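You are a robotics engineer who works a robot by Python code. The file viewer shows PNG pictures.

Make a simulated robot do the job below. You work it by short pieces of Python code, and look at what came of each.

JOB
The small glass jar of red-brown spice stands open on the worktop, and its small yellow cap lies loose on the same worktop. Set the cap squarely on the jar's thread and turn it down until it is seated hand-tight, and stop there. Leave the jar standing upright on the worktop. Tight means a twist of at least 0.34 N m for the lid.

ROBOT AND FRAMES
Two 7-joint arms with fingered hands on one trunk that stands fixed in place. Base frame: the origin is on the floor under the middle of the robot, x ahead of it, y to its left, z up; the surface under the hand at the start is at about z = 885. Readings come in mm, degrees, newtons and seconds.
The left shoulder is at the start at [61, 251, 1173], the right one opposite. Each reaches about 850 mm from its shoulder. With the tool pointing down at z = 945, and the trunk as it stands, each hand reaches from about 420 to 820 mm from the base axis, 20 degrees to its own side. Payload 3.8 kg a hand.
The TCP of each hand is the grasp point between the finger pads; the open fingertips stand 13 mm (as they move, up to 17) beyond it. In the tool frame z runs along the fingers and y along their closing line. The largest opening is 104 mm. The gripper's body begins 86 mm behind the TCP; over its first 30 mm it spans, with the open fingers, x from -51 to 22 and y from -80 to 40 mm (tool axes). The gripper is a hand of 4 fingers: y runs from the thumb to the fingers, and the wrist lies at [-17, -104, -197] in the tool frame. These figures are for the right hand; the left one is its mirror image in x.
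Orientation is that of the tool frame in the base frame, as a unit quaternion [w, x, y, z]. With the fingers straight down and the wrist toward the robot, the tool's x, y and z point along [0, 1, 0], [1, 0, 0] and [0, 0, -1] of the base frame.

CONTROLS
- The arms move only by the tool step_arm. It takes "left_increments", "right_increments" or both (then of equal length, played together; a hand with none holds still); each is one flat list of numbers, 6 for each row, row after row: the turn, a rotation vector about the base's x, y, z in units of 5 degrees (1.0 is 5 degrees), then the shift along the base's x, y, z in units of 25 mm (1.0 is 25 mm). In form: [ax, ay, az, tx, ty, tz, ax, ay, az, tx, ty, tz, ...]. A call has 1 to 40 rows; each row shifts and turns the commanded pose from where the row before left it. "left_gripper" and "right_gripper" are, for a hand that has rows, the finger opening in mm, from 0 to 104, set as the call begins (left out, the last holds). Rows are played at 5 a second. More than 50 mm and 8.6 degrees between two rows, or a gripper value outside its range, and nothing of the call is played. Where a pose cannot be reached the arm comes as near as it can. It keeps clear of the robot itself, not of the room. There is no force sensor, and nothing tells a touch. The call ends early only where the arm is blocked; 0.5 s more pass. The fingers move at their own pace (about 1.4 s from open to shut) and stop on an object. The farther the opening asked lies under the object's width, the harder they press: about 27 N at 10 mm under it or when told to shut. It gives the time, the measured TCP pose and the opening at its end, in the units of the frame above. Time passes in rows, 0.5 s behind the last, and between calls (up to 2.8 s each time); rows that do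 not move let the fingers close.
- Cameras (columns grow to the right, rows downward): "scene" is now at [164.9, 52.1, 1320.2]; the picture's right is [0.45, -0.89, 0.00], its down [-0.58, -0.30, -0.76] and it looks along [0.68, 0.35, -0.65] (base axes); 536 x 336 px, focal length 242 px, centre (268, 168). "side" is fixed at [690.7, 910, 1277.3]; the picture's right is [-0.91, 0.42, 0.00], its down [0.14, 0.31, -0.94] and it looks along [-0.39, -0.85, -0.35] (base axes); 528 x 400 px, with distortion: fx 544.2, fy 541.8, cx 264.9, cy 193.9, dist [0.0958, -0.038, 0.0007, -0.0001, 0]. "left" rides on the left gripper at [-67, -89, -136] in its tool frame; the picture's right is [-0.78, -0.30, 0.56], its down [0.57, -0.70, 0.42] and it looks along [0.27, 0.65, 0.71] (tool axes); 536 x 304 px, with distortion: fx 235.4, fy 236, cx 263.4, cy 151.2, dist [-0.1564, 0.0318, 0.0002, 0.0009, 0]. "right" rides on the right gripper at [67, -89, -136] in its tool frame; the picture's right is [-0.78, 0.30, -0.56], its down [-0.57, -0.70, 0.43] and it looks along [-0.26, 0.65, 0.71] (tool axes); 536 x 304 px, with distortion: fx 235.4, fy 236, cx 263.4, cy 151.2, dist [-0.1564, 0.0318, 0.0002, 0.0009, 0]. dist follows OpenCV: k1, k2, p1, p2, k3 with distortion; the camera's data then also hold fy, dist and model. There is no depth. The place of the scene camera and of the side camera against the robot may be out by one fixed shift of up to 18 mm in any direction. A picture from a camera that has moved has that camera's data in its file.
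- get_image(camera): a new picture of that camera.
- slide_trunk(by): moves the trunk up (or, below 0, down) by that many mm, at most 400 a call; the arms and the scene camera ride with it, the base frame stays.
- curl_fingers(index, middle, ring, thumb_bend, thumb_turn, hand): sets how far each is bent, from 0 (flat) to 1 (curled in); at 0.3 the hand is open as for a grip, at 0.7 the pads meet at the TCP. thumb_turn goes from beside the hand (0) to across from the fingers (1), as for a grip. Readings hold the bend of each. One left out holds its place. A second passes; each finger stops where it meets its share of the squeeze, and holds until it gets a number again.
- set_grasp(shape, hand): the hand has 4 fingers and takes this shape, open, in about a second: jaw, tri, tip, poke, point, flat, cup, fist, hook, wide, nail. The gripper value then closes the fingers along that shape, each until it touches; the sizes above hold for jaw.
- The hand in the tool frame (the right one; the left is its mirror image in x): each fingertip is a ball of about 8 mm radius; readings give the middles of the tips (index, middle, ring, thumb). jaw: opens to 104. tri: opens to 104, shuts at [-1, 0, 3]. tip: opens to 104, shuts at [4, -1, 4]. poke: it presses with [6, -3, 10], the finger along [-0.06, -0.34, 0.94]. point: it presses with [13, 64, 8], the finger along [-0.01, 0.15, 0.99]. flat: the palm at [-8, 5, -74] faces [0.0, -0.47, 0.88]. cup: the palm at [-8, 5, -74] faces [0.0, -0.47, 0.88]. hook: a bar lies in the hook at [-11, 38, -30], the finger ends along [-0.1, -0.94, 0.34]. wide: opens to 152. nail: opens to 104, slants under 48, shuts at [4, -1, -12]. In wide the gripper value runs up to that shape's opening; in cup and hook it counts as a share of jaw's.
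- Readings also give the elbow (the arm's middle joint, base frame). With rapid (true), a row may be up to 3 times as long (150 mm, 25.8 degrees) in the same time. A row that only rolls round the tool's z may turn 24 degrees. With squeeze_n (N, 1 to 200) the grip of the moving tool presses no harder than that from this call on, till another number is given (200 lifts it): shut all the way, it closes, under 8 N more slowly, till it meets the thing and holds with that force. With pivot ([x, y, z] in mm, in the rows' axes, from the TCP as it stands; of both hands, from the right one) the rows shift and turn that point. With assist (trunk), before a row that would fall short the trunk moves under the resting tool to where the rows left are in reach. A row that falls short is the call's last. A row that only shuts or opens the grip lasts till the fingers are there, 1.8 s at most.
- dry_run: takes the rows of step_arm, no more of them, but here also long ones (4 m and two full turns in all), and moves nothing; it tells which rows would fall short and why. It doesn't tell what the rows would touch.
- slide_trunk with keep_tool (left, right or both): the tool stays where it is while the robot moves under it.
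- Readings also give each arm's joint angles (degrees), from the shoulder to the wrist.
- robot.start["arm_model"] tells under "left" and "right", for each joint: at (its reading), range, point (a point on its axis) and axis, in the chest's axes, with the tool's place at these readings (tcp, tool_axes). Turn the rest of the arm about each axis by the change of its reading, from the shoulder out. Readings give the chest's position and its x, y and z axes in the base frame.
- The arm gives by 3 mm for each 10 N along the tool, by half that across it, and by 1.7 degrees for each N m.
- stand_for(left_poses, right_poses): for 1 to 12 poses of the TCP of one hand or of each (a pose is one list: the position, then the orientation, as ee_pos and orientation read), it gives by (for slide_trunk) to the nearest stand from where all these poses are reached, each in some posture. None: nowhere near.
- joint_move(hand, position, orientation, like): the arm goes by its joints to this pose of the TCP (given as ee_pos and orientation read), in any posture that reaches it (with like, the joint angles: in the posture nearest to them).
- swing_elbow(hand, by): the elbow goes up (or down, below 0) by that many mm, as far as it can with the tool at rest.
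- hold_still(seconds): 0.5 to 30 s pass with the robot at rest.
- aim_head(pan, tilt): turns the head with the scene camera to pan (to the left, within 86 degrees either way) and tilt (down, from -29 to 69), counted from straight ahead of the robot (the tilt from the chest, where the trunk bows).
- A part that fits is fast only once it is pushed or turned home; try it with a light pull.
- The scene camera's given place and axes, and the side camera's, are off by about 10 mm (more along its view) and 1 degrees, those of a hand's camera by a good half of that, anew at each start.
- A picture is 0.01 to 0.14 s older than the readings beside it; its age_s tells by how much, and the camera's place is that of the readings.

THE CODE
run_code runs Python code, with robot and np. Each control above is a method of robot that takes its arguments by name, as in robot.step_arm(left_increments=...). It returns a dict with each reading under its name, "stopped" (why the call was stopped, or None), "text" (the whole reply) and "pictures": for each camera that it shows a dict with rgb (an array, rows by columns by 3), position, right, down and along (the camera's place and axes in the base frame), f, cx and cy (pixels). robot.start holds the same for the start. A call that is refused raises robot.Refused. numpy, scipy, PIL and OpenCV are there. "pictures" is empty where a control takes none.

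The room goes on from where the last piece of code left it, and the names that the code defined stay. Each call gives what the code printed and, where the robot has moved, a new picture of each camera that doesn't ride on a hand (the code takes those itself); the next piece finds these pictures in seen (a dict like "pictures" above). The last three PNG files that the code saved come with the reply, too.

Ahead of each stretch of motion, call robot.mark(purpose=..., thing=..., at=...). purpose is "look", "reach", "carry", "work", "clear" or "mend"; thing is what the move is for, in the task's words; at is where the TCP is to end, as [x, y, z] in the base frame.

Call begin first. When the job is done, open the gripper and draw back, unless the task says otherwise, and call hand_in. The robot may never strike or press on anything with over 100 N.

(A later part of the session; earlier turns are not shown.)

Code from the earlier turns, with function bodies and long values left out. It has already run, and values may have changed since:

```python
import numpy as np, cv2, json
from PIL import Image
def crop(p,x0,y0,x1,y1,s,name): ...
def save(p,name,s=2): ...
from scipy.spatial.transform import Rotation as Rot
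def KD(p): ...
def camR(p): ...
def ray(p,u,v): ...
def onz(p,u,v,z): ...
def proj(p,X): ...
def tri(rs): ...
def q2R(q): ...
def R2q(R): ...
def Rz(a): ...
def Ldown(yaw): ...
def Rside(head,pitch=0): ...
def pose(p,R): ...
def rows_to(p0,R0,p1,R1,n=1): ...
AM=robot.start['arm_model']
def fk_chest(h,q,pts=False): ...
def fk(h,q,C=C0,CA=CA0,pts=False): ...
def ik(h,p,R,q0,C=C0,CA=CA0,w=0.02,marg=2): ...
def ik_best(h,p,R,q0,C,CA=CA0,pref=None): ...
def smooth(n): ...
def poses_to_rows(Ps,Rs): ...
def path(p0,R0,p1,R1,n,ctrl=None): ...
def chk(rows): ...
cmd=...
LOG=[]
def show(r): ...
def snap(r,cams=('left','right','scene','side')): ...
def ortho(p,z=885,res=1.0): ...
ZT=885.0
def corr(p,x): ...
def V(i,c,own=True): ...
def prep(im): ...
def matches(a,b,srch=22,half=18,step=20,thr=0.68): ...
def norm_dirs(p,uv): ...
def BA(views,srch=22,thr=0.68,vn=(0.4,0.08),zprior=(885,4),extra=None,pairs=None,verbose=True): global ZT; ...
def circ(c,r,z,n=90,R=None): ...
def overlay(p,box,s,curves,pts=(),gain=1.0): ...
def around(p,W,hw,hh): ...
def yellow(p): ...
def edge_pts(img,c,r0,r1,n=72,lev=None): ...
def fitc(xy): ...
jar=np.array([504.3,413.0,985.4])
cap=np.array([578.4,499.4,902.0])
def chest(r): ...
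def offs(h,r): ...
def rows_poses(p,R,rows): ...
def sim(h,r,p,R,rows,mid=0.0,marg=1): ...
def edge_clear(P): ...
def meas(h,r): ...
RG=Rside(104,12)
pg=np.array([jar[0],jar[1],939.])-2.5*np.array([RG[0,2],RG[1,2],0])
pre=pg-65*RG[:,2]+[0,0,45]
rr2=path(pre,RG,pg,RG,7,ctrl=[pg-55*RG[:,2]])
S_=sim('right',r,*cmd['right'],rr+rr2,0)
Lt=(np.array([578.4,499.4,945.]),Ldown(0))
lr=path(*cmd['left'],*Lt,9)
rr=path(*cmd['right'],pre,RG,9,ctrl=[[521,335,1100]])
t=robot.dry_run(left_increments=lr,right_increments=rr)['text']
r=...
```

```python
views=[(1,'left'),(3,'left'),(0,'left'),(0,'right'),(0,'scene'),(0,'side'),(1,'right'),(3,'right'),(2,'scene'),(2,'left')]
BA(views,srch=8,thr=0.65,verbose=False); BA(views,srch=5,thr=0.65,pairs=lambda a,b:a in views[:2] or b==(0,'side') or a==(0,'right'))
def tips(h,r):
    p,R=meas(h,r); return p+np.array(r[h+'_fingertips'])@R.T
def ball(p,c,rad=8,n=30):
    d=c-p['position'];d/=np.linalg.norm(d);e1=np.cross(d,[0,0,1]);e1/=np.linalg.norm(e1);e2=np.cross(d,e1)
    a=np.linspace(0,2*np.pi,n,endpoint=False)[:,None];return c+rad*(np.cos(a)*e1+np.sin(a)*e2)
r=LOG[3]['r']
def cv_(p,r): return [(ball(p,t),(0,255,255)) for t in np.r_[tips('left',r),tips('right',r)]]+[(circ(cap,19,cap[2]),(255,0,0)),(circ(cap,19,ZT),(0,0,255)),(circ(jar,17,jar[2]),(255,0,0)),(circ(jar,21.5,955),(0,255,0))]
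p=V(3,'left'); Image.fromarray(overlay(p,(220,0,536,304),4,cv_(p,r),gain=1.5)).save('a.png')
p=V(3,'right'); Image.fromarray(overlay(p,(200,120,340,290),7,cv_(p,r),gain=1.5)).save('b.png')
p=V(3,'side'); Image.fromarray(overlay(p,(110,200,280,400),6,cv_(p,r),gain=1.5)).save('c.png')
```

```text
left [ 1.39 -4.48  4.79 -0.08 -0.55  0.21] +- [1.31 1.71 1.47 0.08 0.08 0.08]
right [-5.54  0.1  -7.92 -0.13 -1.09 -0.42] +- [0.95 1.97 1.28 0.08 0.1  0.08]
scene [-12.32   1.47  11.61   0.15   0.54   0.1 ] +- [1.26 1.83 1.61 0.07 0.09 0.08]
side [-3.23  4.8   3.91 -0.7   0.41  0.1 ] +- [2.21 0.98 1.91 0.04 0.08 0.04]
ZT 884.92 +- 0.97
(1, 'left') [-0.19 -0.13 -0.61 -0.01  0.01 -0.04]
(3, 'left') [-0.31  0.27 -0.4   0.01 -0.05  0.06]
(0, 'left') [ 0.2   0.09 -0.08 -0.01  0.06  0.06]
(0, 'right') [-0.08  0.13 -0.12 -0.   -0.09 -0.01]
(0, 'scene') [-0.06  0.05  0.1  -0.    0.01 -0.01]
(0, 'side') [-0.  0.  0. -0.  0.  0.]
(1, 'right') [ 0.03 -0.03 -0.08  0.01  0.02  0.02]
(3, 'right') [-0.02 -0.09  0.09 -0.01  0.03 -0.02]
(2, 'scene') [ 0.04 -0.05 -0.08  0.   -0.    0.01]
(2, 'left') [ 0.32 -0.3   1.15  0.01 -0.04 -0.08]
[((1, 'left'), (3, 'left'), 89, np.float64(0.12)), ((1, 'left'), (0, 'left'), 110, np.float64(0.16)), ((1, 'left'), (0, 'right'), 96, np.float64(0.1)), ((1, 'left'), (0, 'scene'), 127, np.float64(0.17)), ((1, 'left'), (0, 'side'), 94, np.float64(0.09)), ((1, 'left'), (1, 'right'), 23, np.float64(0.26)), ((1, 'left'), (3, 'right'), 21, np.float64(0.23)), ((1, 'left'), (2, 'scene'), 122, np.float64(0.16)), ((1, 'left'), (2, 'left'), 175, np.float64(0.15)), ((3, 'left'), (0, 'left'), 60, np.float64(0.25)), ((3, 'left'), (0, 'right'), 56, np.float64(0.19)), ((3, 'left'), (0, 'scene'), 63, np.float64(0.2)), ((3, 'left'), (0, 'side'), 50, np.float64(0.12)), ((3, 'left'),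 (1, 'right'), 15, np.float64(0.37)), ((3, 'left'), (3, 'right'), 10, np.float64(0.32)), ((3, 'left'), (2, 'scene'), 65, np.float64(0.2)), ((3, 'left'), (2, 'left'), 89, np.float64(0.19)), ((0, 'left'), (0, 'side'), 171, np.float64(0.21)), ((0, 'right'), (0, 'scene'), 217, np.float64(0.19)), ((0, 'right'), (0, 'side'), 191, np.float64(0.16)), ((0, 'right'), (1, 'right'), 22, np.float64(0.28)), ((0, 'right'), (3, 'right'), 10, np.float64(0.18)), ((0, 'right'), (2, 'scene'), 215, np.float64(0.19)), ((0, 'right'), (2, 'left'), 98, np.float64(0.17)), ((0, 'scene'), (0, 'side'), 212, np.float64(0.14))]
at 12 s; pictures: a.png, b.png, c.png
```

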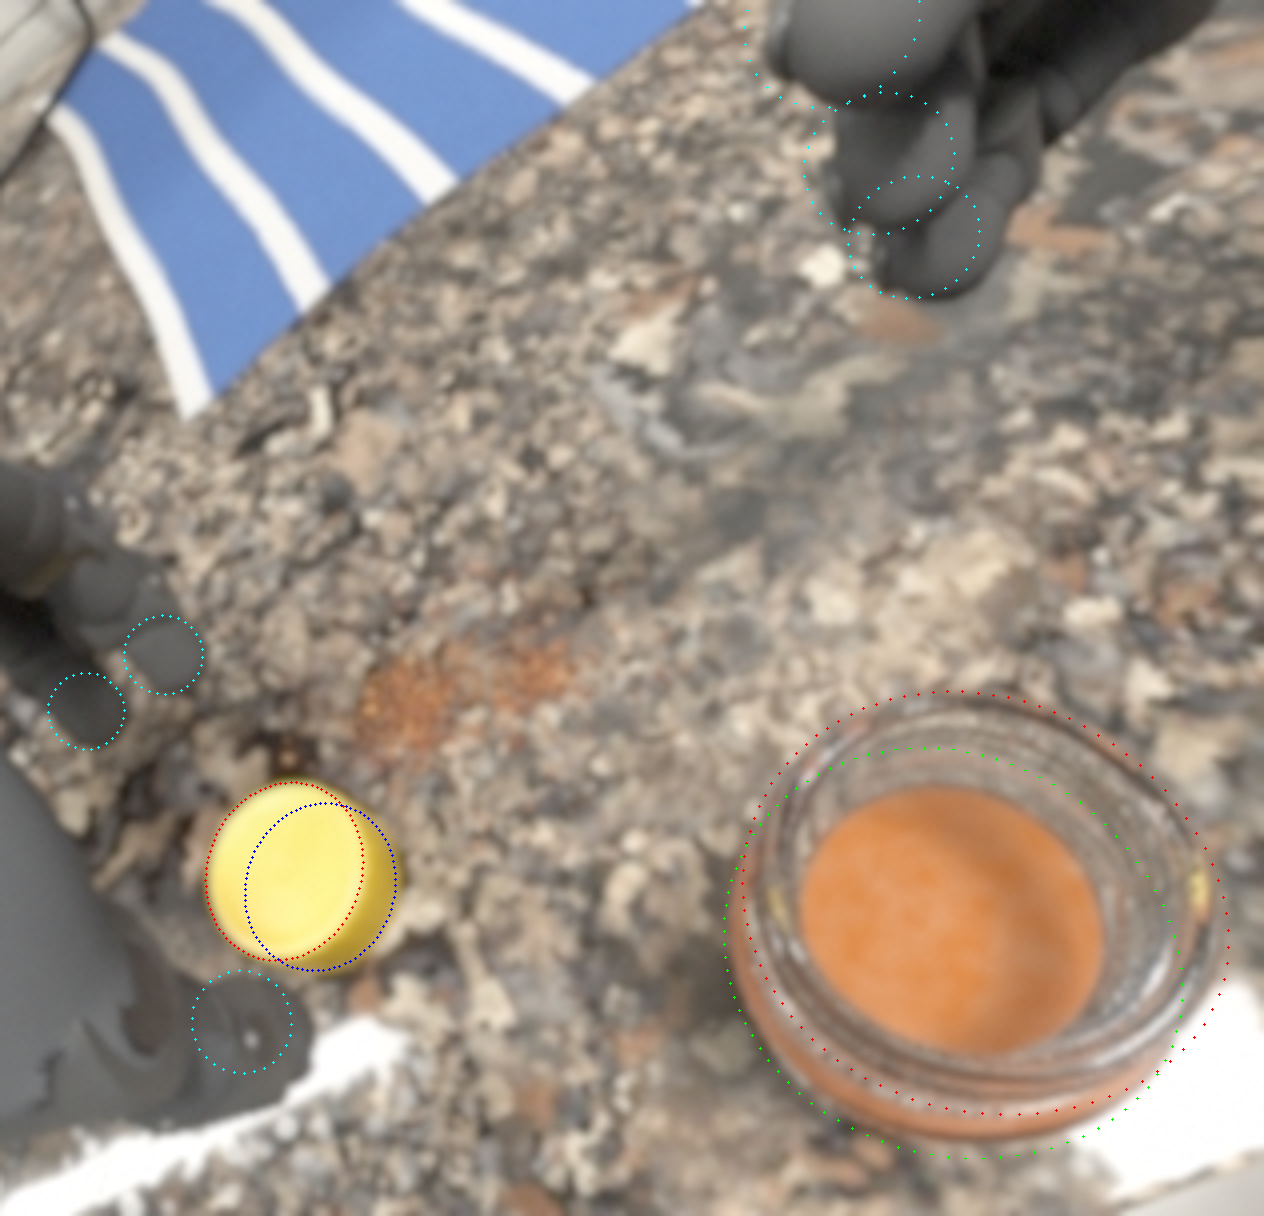

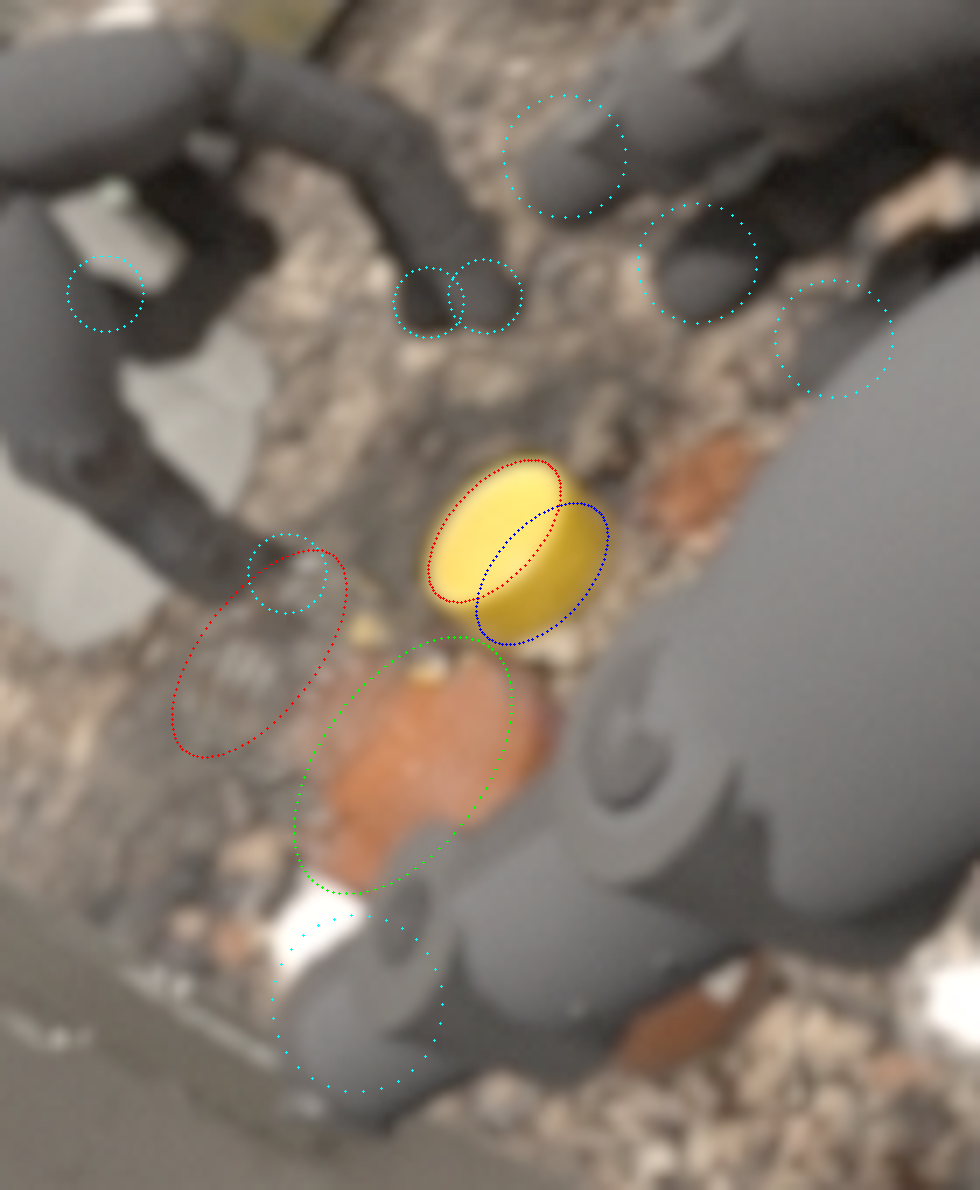

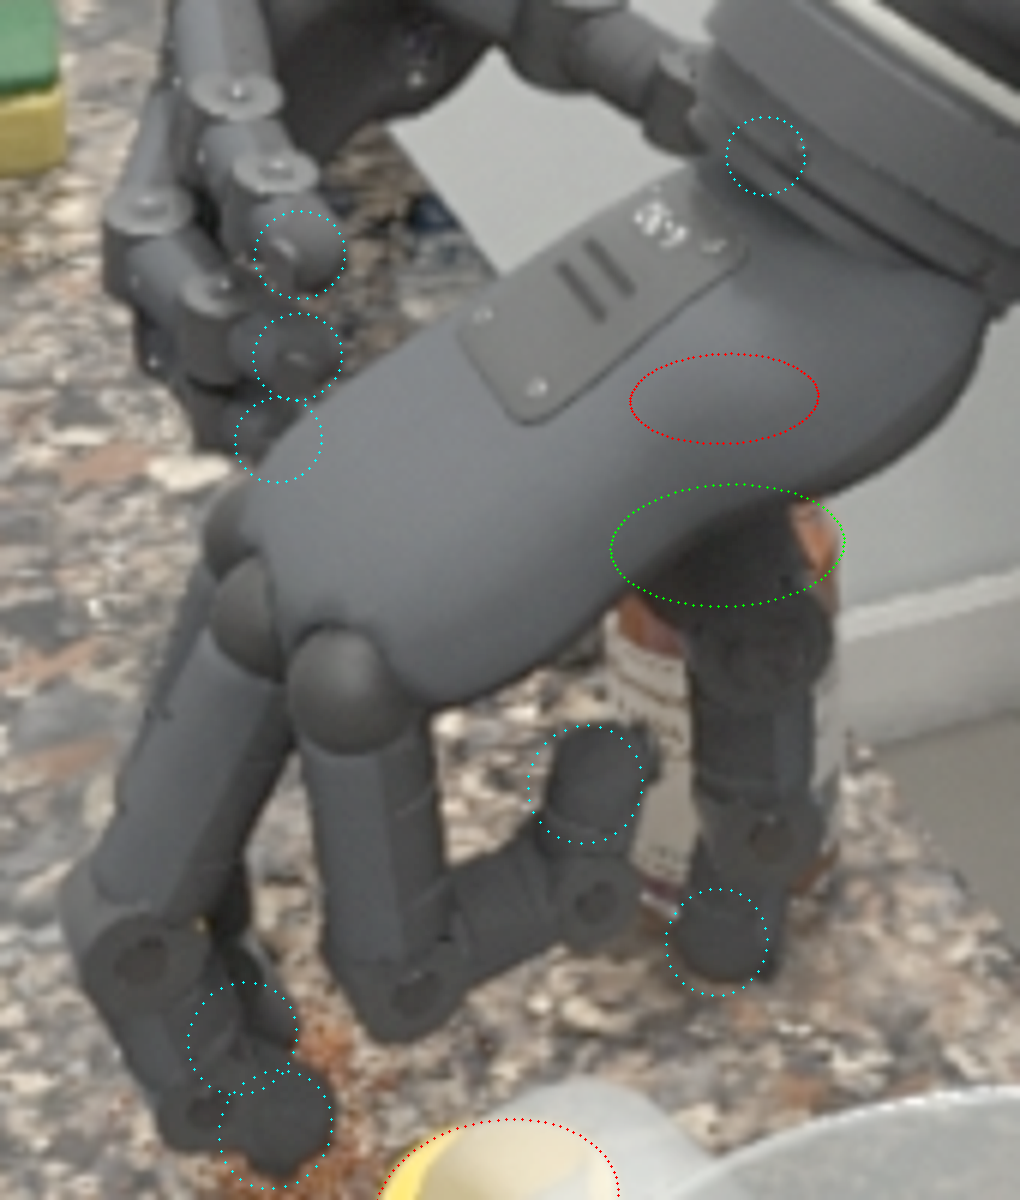

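```python
r=LOG[-1]['r']
pl=meas('left',r)[0]; pr=meas('right',r)[0]
Lg=np.array([577.4,498.6,899.2])
lr=path(pl,Ldown(0),Lg,Ldown(0),7,ctrl=[[577.4,498.6,925]])
rr=path(pr,RG,pg,RG,7,ctrl=[pg-55*RG[:,2]-[0,0,3]])
t=robot.dry_run(left_increments=lr,right_increments=rr)['text'];print(t)
for pp,q,e,P in sim('right',r,pr,RG,rr): print(pp,q,round(e,1),P[3],round(edge_clear(P)))
if 'every row' in t:
    robot.mark(purpose='reach',thing='spice jar and yellow cap',at=[float(a) for a in Lg])
    r=robot.step_arm(left_increments=lr,right_increments=rr,left_gripper=54,right_gripper=76)
    show(r); d=snap(r)
    p=V(-1,'left'); Image.fromarray(overlay(p,(200,0,536,304),4,cv_(p,r),gain=1.5)).save('a.png')
    p=V(-1,'right'); Image.fromarray(overlay(p,(150,100,360,300),5,cv_(p,r),gain=1.5)).save('b.png')
    p=V(-1,'scene'); Image.fromarray(overlay(p,(80,30,260,160),6,cv_(p,r),gain=1.5)).save('c.png')
```

```text
every row is in reach
left fingertips at the last pose, as now bent (base frame): [[614.0, 488.0, 897.0], [614.0, 509.0, 897.0], [570.0, 528.0, 955.0], [540.0, 498.0, 898.0]]
right fingertips at the last pose, as now bent (base frame): [[554.0, 428.0, 950.0], [555.0, 423.0, 927.0], [557.0, 415.0, 905.0], [451.0, 399.0, 938.0]]
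[519.4 351.5 990.8] [ 112.9  -10.2  -85.9   82.5 -148.9   29.7  -32.8] 0.0 [ 451.5 -161.7  993.6] 109
[518.5 355.2 979. ] [ 111.1  -10.9  -86.1   82.1 -151.1   29.7  -32.5] 0.0 [ 451.2 -158.   983.4] 99
[516.5 363.8 964. ] [ 108.8  -12.5  -86.4   80.7 -153.8   29.7  -32.1] 0.0 [ 449.1 -149.6  970.7] 87
[513.5 375.9 952.4] [ 107.   -14.7  -86.7   78.3 -155.8   29.3  -31.9] 0.0 [ 445.  -137.6  961.2] 78
[509.6 391.5 944. ] [ 105.8  -17.7  -87.    74.9 -157.2   28.8  -31.8] 0.0 [ 438.7 -122.   955. ] 74
[506.6 403.9 940.3] [ 105.4  -20.1  -87.2   72.  -157.7   28.2  -31.8] 0.0 [ 433.1 -109.5  952.7] 74
[504.9 410.6 939. ] [ 105.2  -21.4  -87.3   70.3 -157.8   27.9  -31.9] 0.0 [ 429.7 -102.7  952.2] 75
t 13.9
stopped None
left_ee_pos [577.2, 498.5, 900.9]
left_orientation [-0.001, 0.708, 0.706, 0.0]
left_opening 54.2
left_bend [0.5, 0.49, 0.95, 0.48, 1.0]
left_fingertips [[-10.6, 34.6, 3.9], [10.5, 35.1, 3.9], [29.8, -6.8, -54.1], [-0.7, -35.4, 2.9]]
left_joint angles [-3.0, 99.5, 36.7, 100.3, 91.0, -67.6, 17.1]
left_elbow [181.5, 564.1, 1026.6]
right_ee_pos [504.5, 410.5, 939.5]
right_orientation [-0.497, 0.478, 0.613, 0.386]
right_opening 77.5
right_bend [0.41, 0.41, 0.41, 0.4, 0.99]
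right_fingertips [[11.1, 44.8, 4.2], [-11.8, 45.8, 4.0], [-33.8, 45.7, 0.1], [0.0, -47.4, 3.5]]
right_joint angles [105.0, -21.2, -87.3, 70.6, -157.9, 27.9, -31.9]
right_elbow [423.3, -107.4, 954.3]
chest position [121.5, 4.1, 973.8]
chest axes [[0.9493, -0.0008, -0.3144], [0.0001, 1.0, -0.0025], [0.3144, 0.0023, 0.9493]]
at 14 s; pictures: scene, side, a.png, b.png, c.png
```

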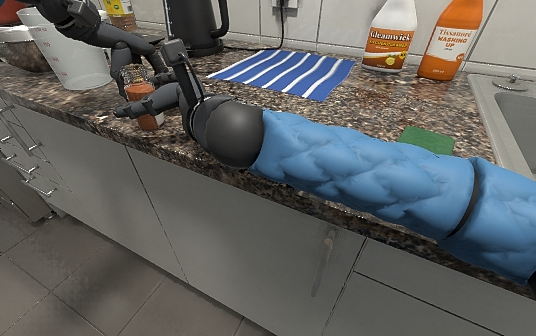

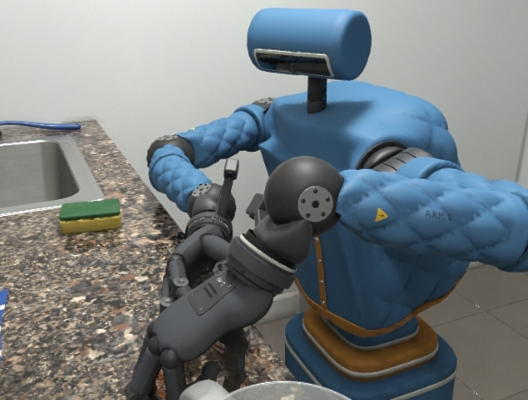

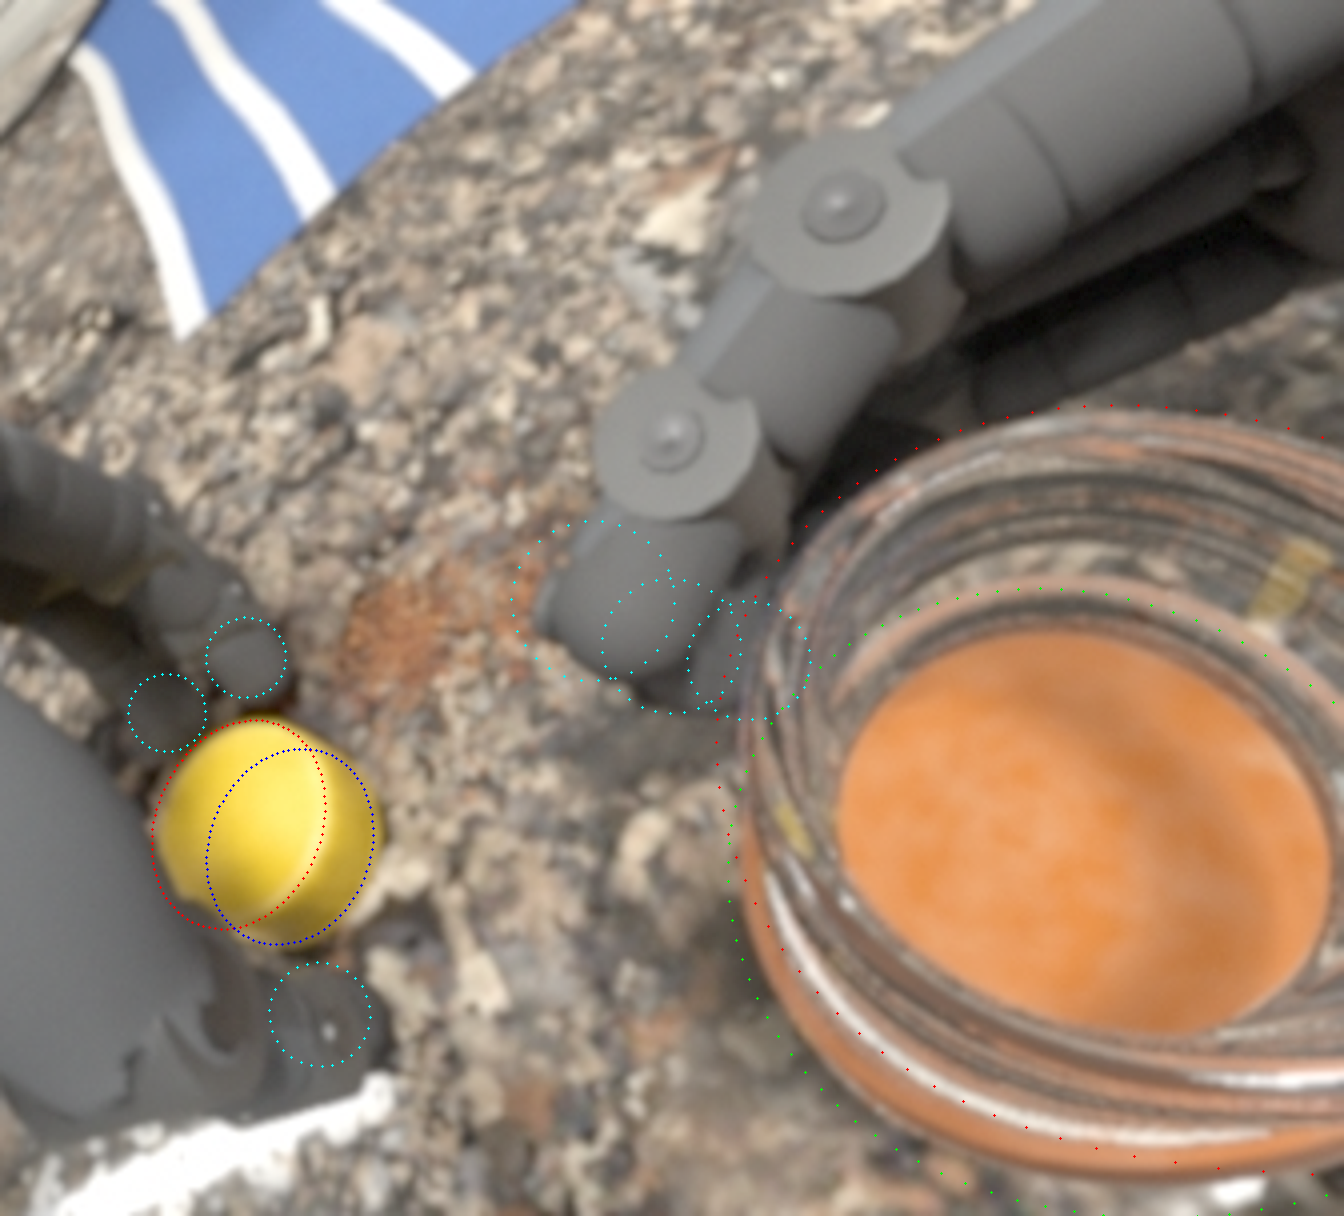

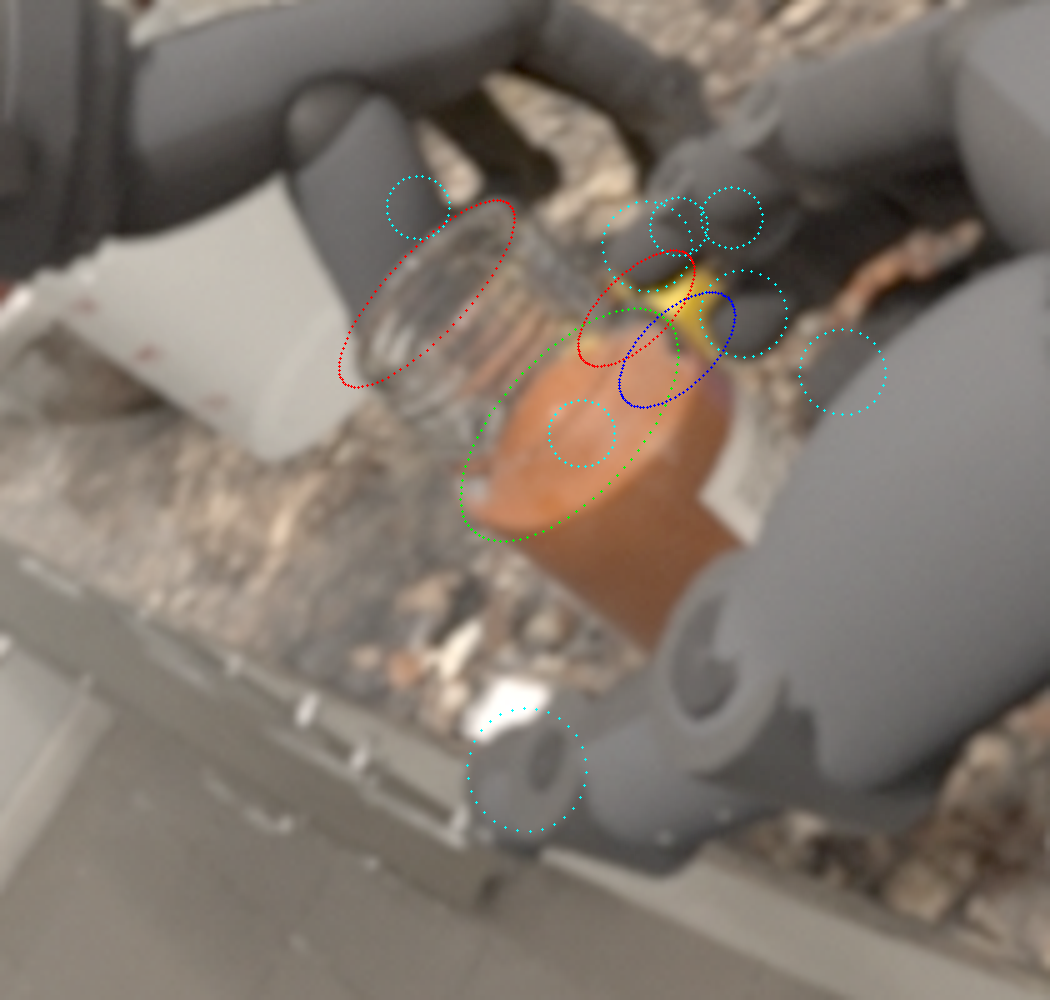

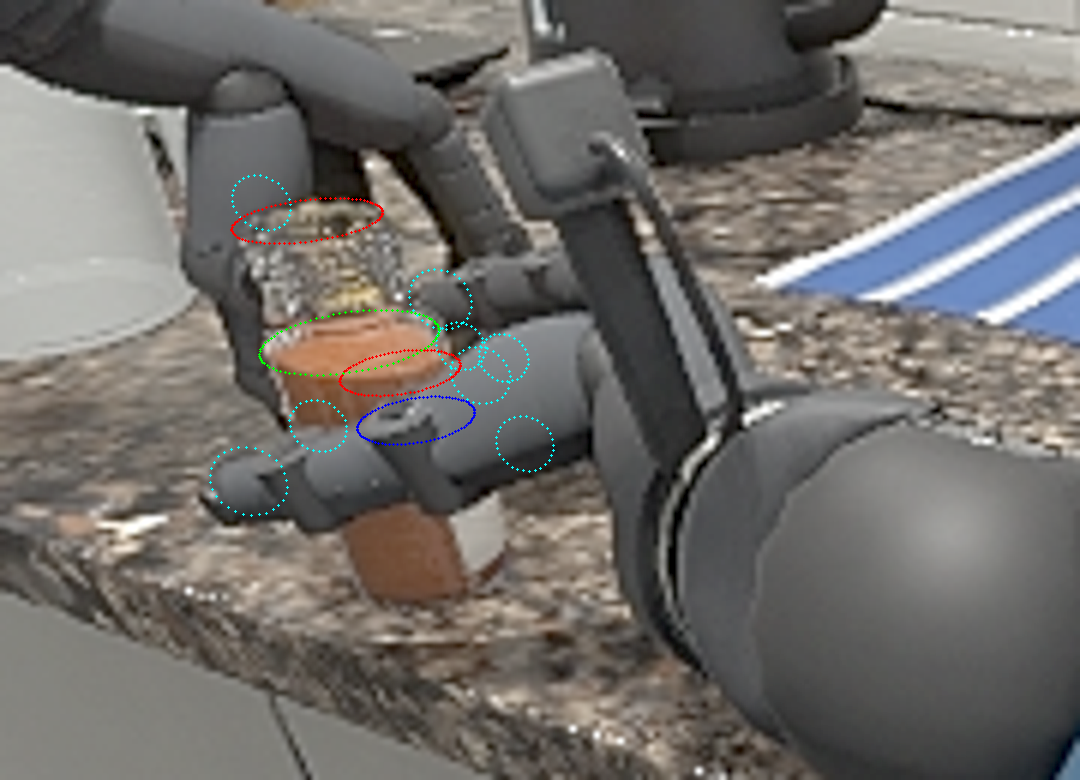

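```python
robot.mark(purpose='reach',thing='spice jar and yellow cap',at=[577.2,498.5,899.4])
r=robot.step_arm(left_increments=[0,0,0,0,0,-1.5/25]+[0]*6*4,right_increments=[0]*6*5,left_gripper=0,right_gripper=0)
show(r); d=snap(r)
p=V(-1,'left'); Image.fromarray(overlay(p,(200,0,536,304),4,cv_(p,r),gain=1.5)).save('a.png')
p=V(-1,'right'); Image.fromarray(overlay(p,(150,100,360,300),5,cv_(p,r),gain=1.5)).save('b.png')
p=V(-1,'scene'); Image.fromarray(overlay(p,(80,30,260,160),6,cv_(p,r),gain=1.5)).save('c.png')
```

```text
t 15.4
stopped None
left_ee_pos [578.0, 498.2, 898.8]
left_orientation [-0.001, 0.708, 0.706, 0.0]
left_opening 29.8
left_bend [0.59, 0.59, 0.97, 0.58, 1.0]
left_fingertips [[-8.9, 22.2, 4.6], [10.6, 22.8, 4.4], [30.6, -7.3, -56.3], [-0.1, -24.4, 3.0]]
left_joint angles [-3.1, 99.5, 36.6, 100.4, 90.9, -67.5, 17.2]
left_elbow [181.5, 564.1, 1026.6]
right_ee_pos [504.7, 410.3, 939.7]
right_orientation [-0.497, 0.479, 0.612, 0.386]
right_opening 44.0
right_bend [0.55, 0.55, 0.56, 0.52, 1.0]
right_fingertips [[9.2, 26.2, 4.0], [-11.0, 27.0, 4.3], [-32.8, 26.3, -0.1], [-0.8, -33.4, 2.0]]
right_joint angles [105.0, -21.2, -87.2, 70.7, -157.9, 28.0, -31.9]
right_elbow [423.3, -107.4, 954.3]
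chest position [121.5, 4.1, 973.8]
chest axes [[0.9493, -0.0008, -0.3144], [0.0, 1.0, -0.0024], [0.3144, 0.0023, 0.9493]]
at 16 s; pictures: scene, side, a.png, b.png, c.png
```

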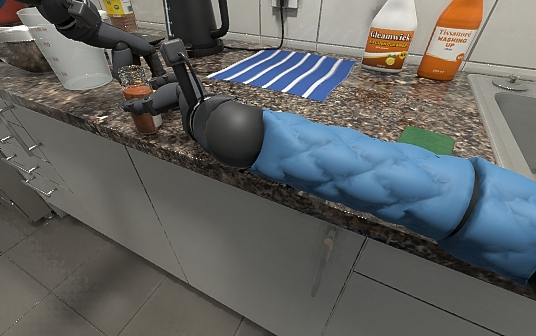

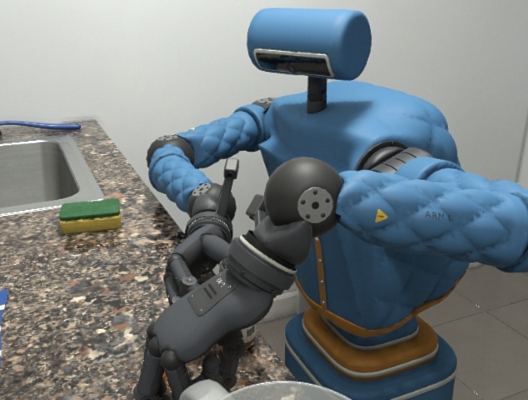

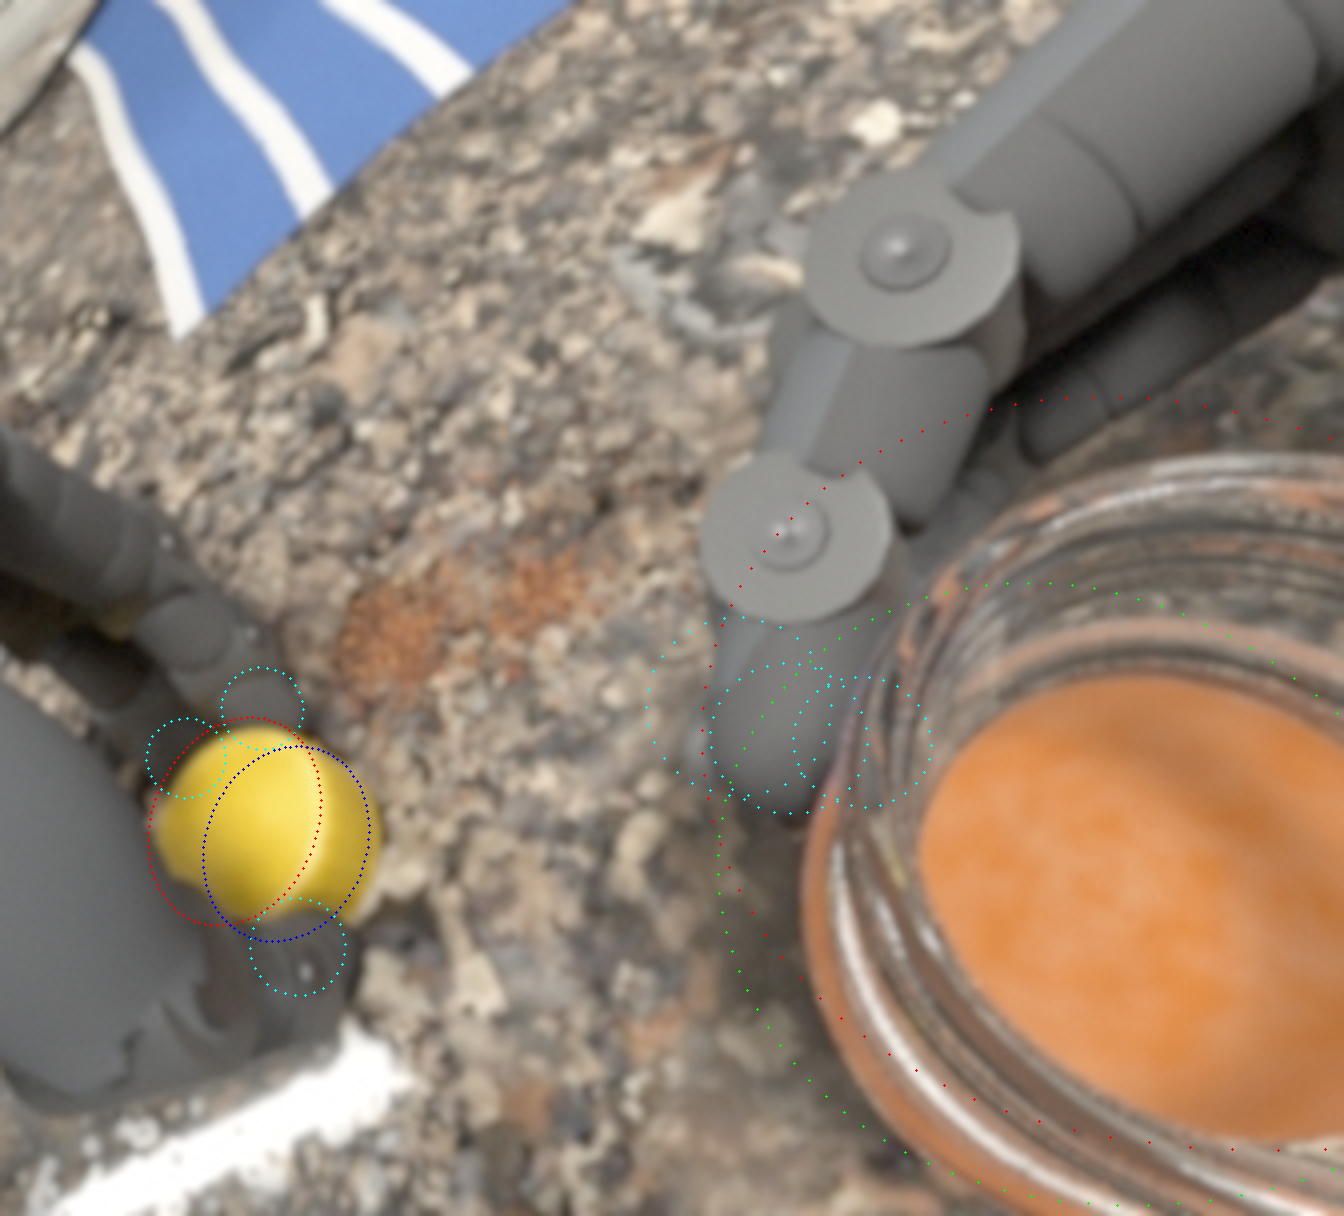

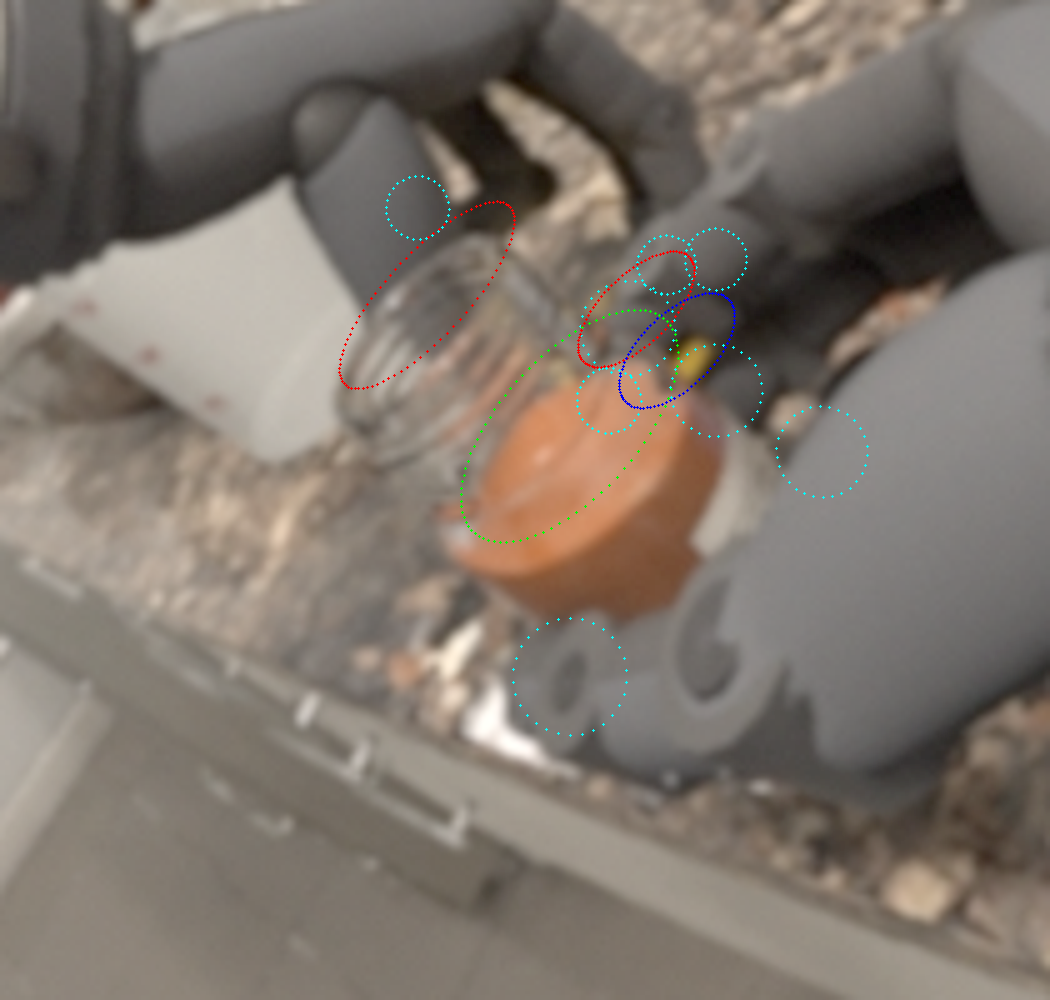

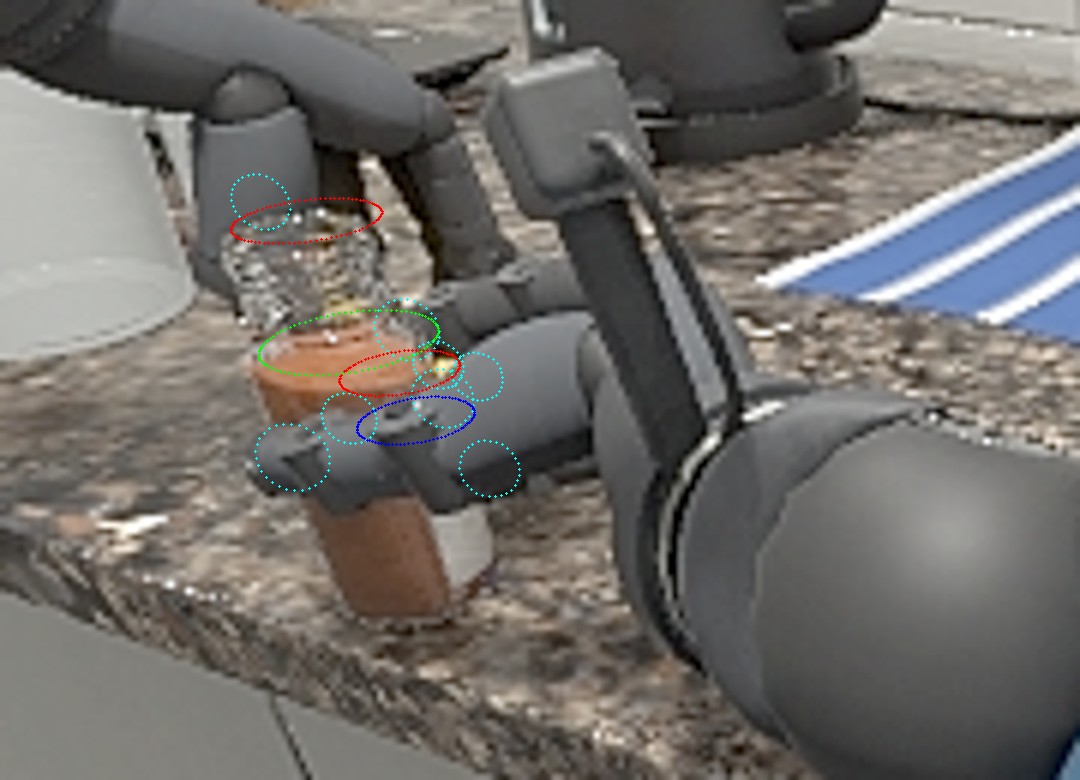

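```python
def axisR(tx,ty):
    a=np.array([np.tan(np.radians(tx)),np.tan(np.radians(ty)),1]);a/=np.linalg.norm(a)
    v=np.cross([0,0,1],a);n=np.linalg.norm(v)
    return np.eye(3) if n<1e-9 else Rot.from_rotvec(v/n*np.arcsin(n)).as_matrix()
def jar_curves(m,tx=0,ty=0,n=70):
    R=axisR(tx,ty);a=R[:,2];m=np.array(m,float);out=[]
    for h,rad,col in((0,16.2,(255,0,0)),(-33,20.3,(0,255,0)),(-98,20.3,(0,128,255))):
        c=m+h*a; out.append((circ(c,rad,c[2],n,R),col))
    return out
def jar_panel(i,m,tx=0,ty=0,cams=('left','right','scene'),extra=[]):
    ims=[]
    for c in cams:
        p=V(i,c); dist=np.linalg.norm(np.array(m)-[0,0,40]-p['position']); hw=int(min(150,68*p['f']/dist)); s=max(1,int(round(330/hw)))
        im=overlay(p,around(p,np.array(m)-[0,0,40],hw,hw),s,jar_curves(m,tx,ty)+extra,gain=1.3)
        ims.append(cv2.resize(im,(660,660),interpolation=cv2.INTER_AREA))
    return np.hstack(ims)
Image.fromarray(np.vstack([jar_panel(4,jar-[0,0,0.3]),jar_panel(5,[497.5,408.5,985.1])])).save('a.png')
pl=meas('left',LOG[-1]['r'])[0]
for y0 in (60,75,90):
    Lh=np.array([498,408.5,1018.])
    lr=path(pl,Ldown(0),Lh,Ldown(y0),14,ctrl=[[578,498,1030],[545,460,1035]])
    rows=lr+[0,0,0,0,0,-1.2]+[0,0,-3,0,0,0]*16
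    print(y0,robot.dry_run(left_increments=rows)['text'].split('\n')[0])
```

```text
60 left hand would fall short: row 29, 30, 31 (row 29: joint 2, 5, 6 at its end (1 is at the shoulder); short by 2.0 mm and 4.0 degrees; another posture of the arm reaches the last pose; with assist the robot looks for a place from which the rows are in reach)
75 left hand would fall short: row 30, 31 (row 30: joint 2, 5, 6 at its end (1 is at the shoulder); short by 2.0 mm and 4.0 degrees; another posture of the arm reaches the last pose; with assist the robot looks for a place from which the rows are in reach)
90 left hand would fall short: row 31 (row 31: joint 2, 5, 6 at its end (1 is at the shoulder); short by 2.0 mm and 4.0 degrees; the last pose is in reach with the trunk moved by 50.0 mm; with assist the robot looks for a place from which the rows are in reach)
at 16 s; pictures: scene, side, a.png
```

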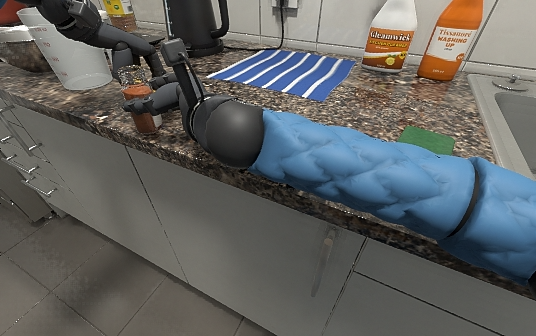

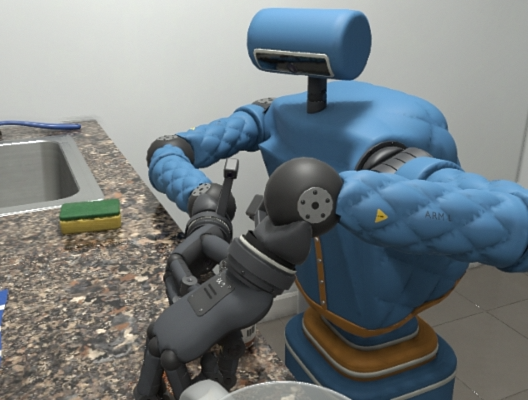

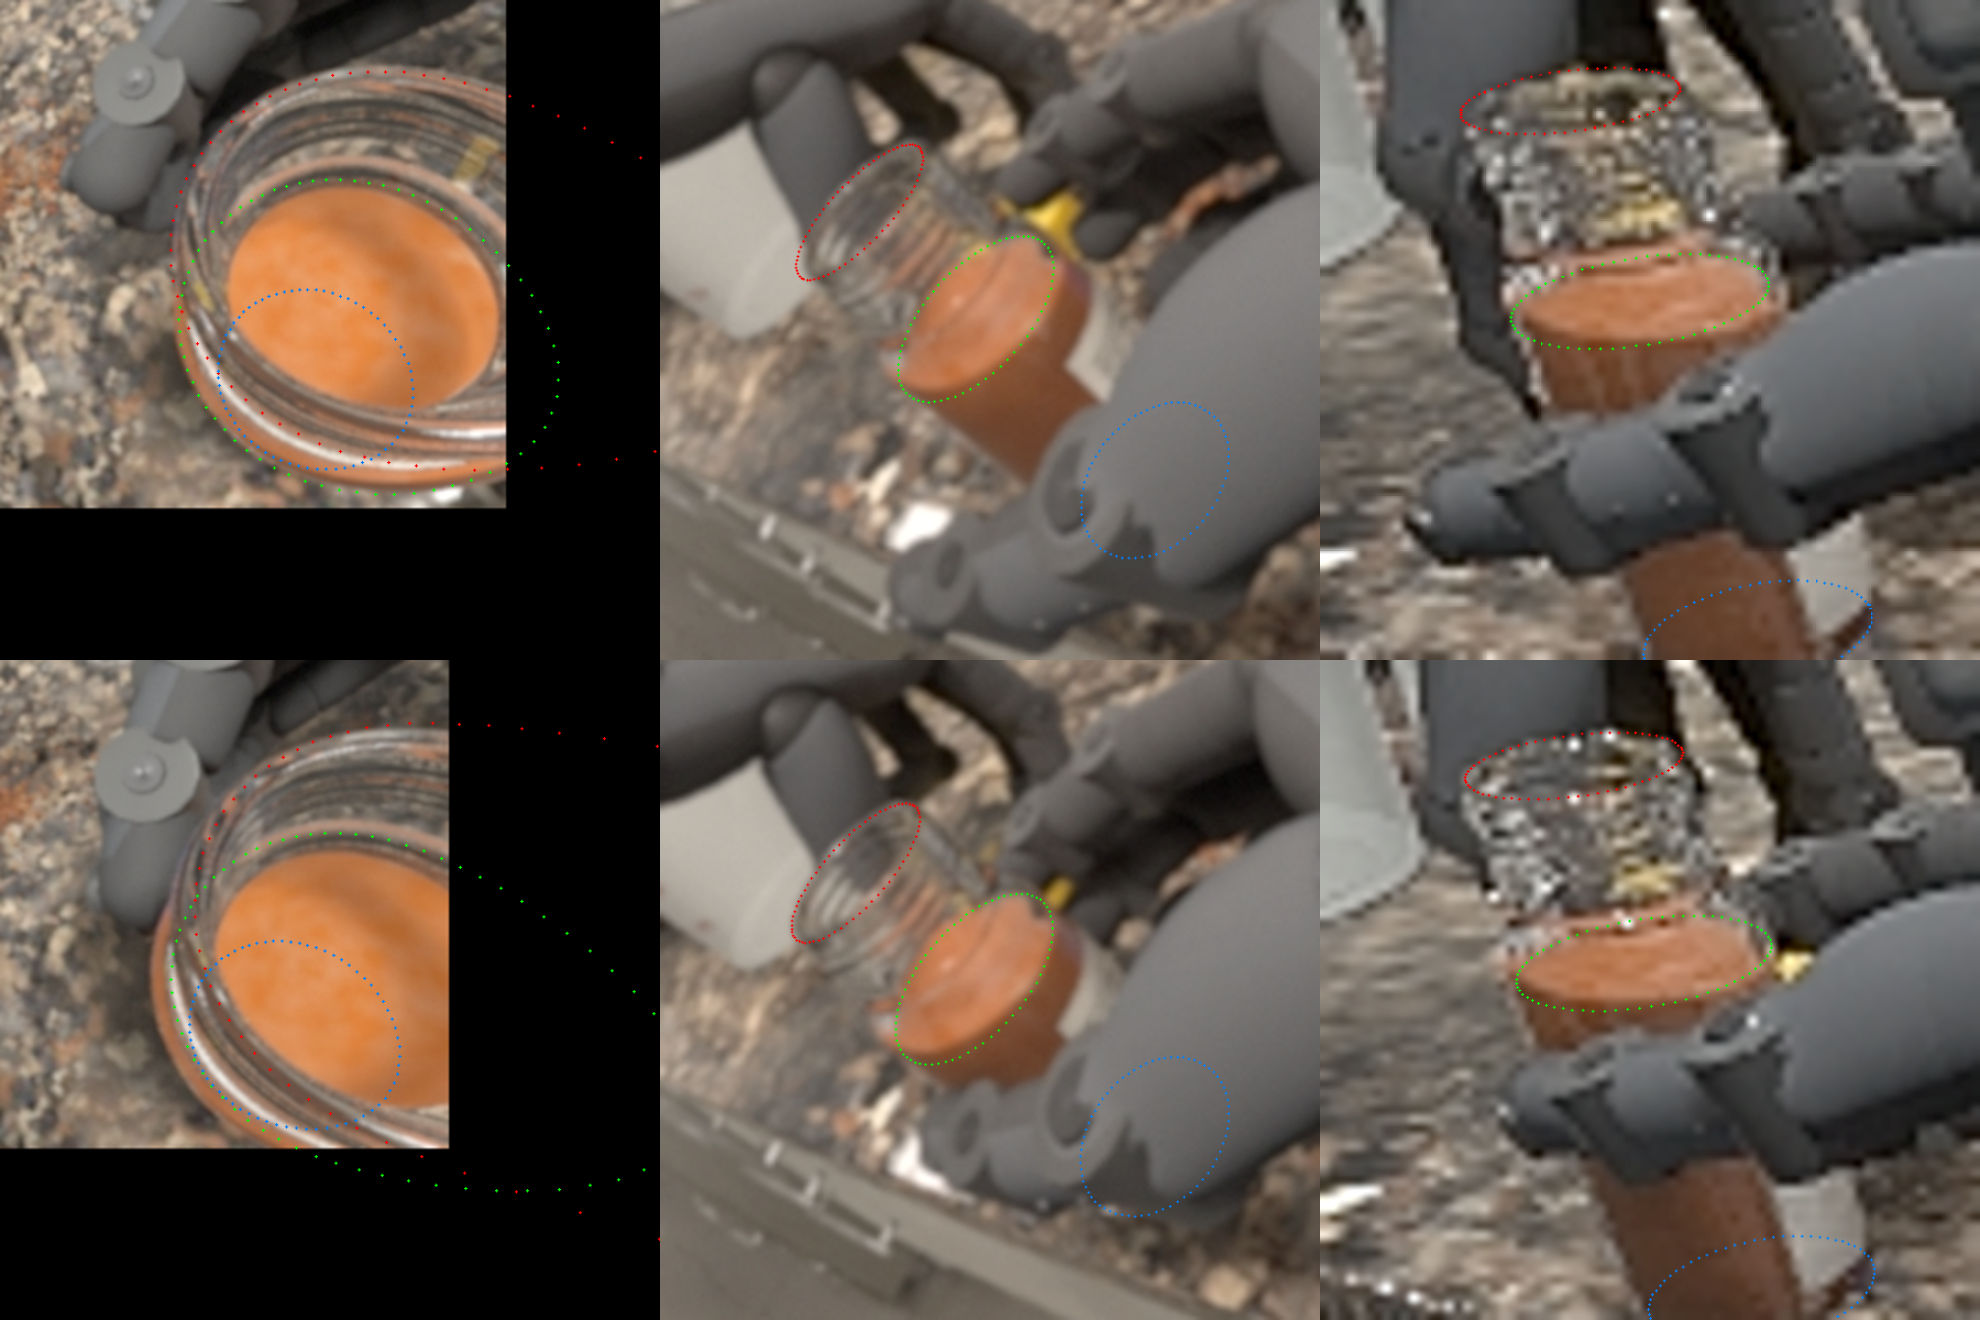

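```python
r=LOG[-1]['r']; pl=meas('left',r)[0]
capT=np.array([0.8,0.1,-3.0])   # top centre of the cap in the left tool frame, first guess
jm=np.array([497.5,409.0,985.1])
YAW=75
Lh=np.array([jm[0],jm[1],1012.])-Ldown(YAW)@np.array([capT[0],capT[1],0])
n=15
s=smooth(n); ctrl=[pl,np.array([pl[0],pl[1],1030]),np.array([560,478,1040]),np.array([Lh[0],Lh[1],1040]),Lh]
def bez(pts,t):
    a=list(pts)
    while len(a)>1: a=[(1-t)*a[i]+t*a[i+1] for i in range(len(a)-1)]
    return a[0]
Ps=[bez(ctrl,t) for t in s]; w=np.clip((s-0.12)/0.88,0,1); Rs=[Ldown(YAW*x) for x in w]
for P,x in zip(Ps,w): print(P,round(np.linalg.norm(P[:2]-jm[:2])),round(YAW*x))
lr=poses_to_rows(Ps,Rs); print(chk(lr))
t=robot.dry_run(left_increments=lr)['text']; print(t)
if 'every row' in t:
    robot.mark(purpose='carry',thing='yellow cap',at=[float(Lh[0]),float(Lh[1]),987])
    r=robot.step_arm(left_increments=lr); show(r); d=snap(r)
    save(d['left'],'a.png',3); save(d['right'],'b.png',3)
```

```text
[578.  498.2 898.8] 120 0
[577.9 498.1 911.8] 120 0
[577.3 497.4 935.1] 119 0
[575.1 495.  963.9] 116 3
[571.4 490.7 986.3] 110 9
[ 566.   484.7 1003.2] 102 16
[ 559.   476.9 1015.6] 92 23
[ 550.8  467.7 1024. ] 79 29
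[ 541.6  457.4 1029.1] 65 36
[ 531.9  446.5 1031.5] 51 42
[ 522.2  435.6 1031.5] 36 49
[ 513.2  425.4 1029.4] 23 55
[ 505.6  416.9 1025.4] 11 62
[ 500.3  410.9 1019.6] 3 68
[ 498.5  409.  1014.8] 1 73
[ 498.2  408.7 1012. ] 1 75
(np.float64(6.555944055944066), np.float64(28.994856854739993))
every row is in reach
left fingertips at the last pose, as now bent (base frame): [[512.0, 427.0, 1008.0], [493.0, 433.0, 1008.0], [467.0, 411.0, 1076.0], [491.0, 385.0, 1009.0]]
t 19.8
stopped None
left_ee_pos [495.5, 407.5, 1011.7]
left_orientation [0.0, 0.129, 0.992, 0.0]
left_opening 26.3
left_bend [0.59, 0.59, 1.0, 0.6, 1.0]
left_fingertips [[-8.9, 22.2, 4.6], [11.3, 21.1, 3.9], [29.8, -4.4, -64.1], [-0.1, -24.4, 3.0]]
left_joint angles [7.8, 132.7, 33.8, 111.1, 100.7, -103.4, 109.0]
left_elbow [200.7, 476.8, 1189.7]
right_ee_pos [504.4, 410.3, 939.8]
right_orientation [-0.497, 0.478, 0.613, 0.386]
right_opening 30.0
right_bend [0.59, 0.59, 0.59, 0.6, 1.0]
right_fingertips [[9.3, 21.5, 4.6], [-10.4, 21.7, 3.8], [-31.2, 21.9, 0.4], [0.1, -28.5, 3.3]]
right_joint angles [105.0, -21.3, -87.2, 70.5, -158.0, 27.9, -31.9]
right_elbow [423.3, -107.4, 954.3]
chest position [121.2, 0.8, 973.4]
chest axes [[0.9493, -0.0005, -0.3142], [0.0, 1.0, -0.0018], [0.3142, 0.0017, 0.9493]]
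at 20 s; pictures: scene, side, a.png, b.png
```

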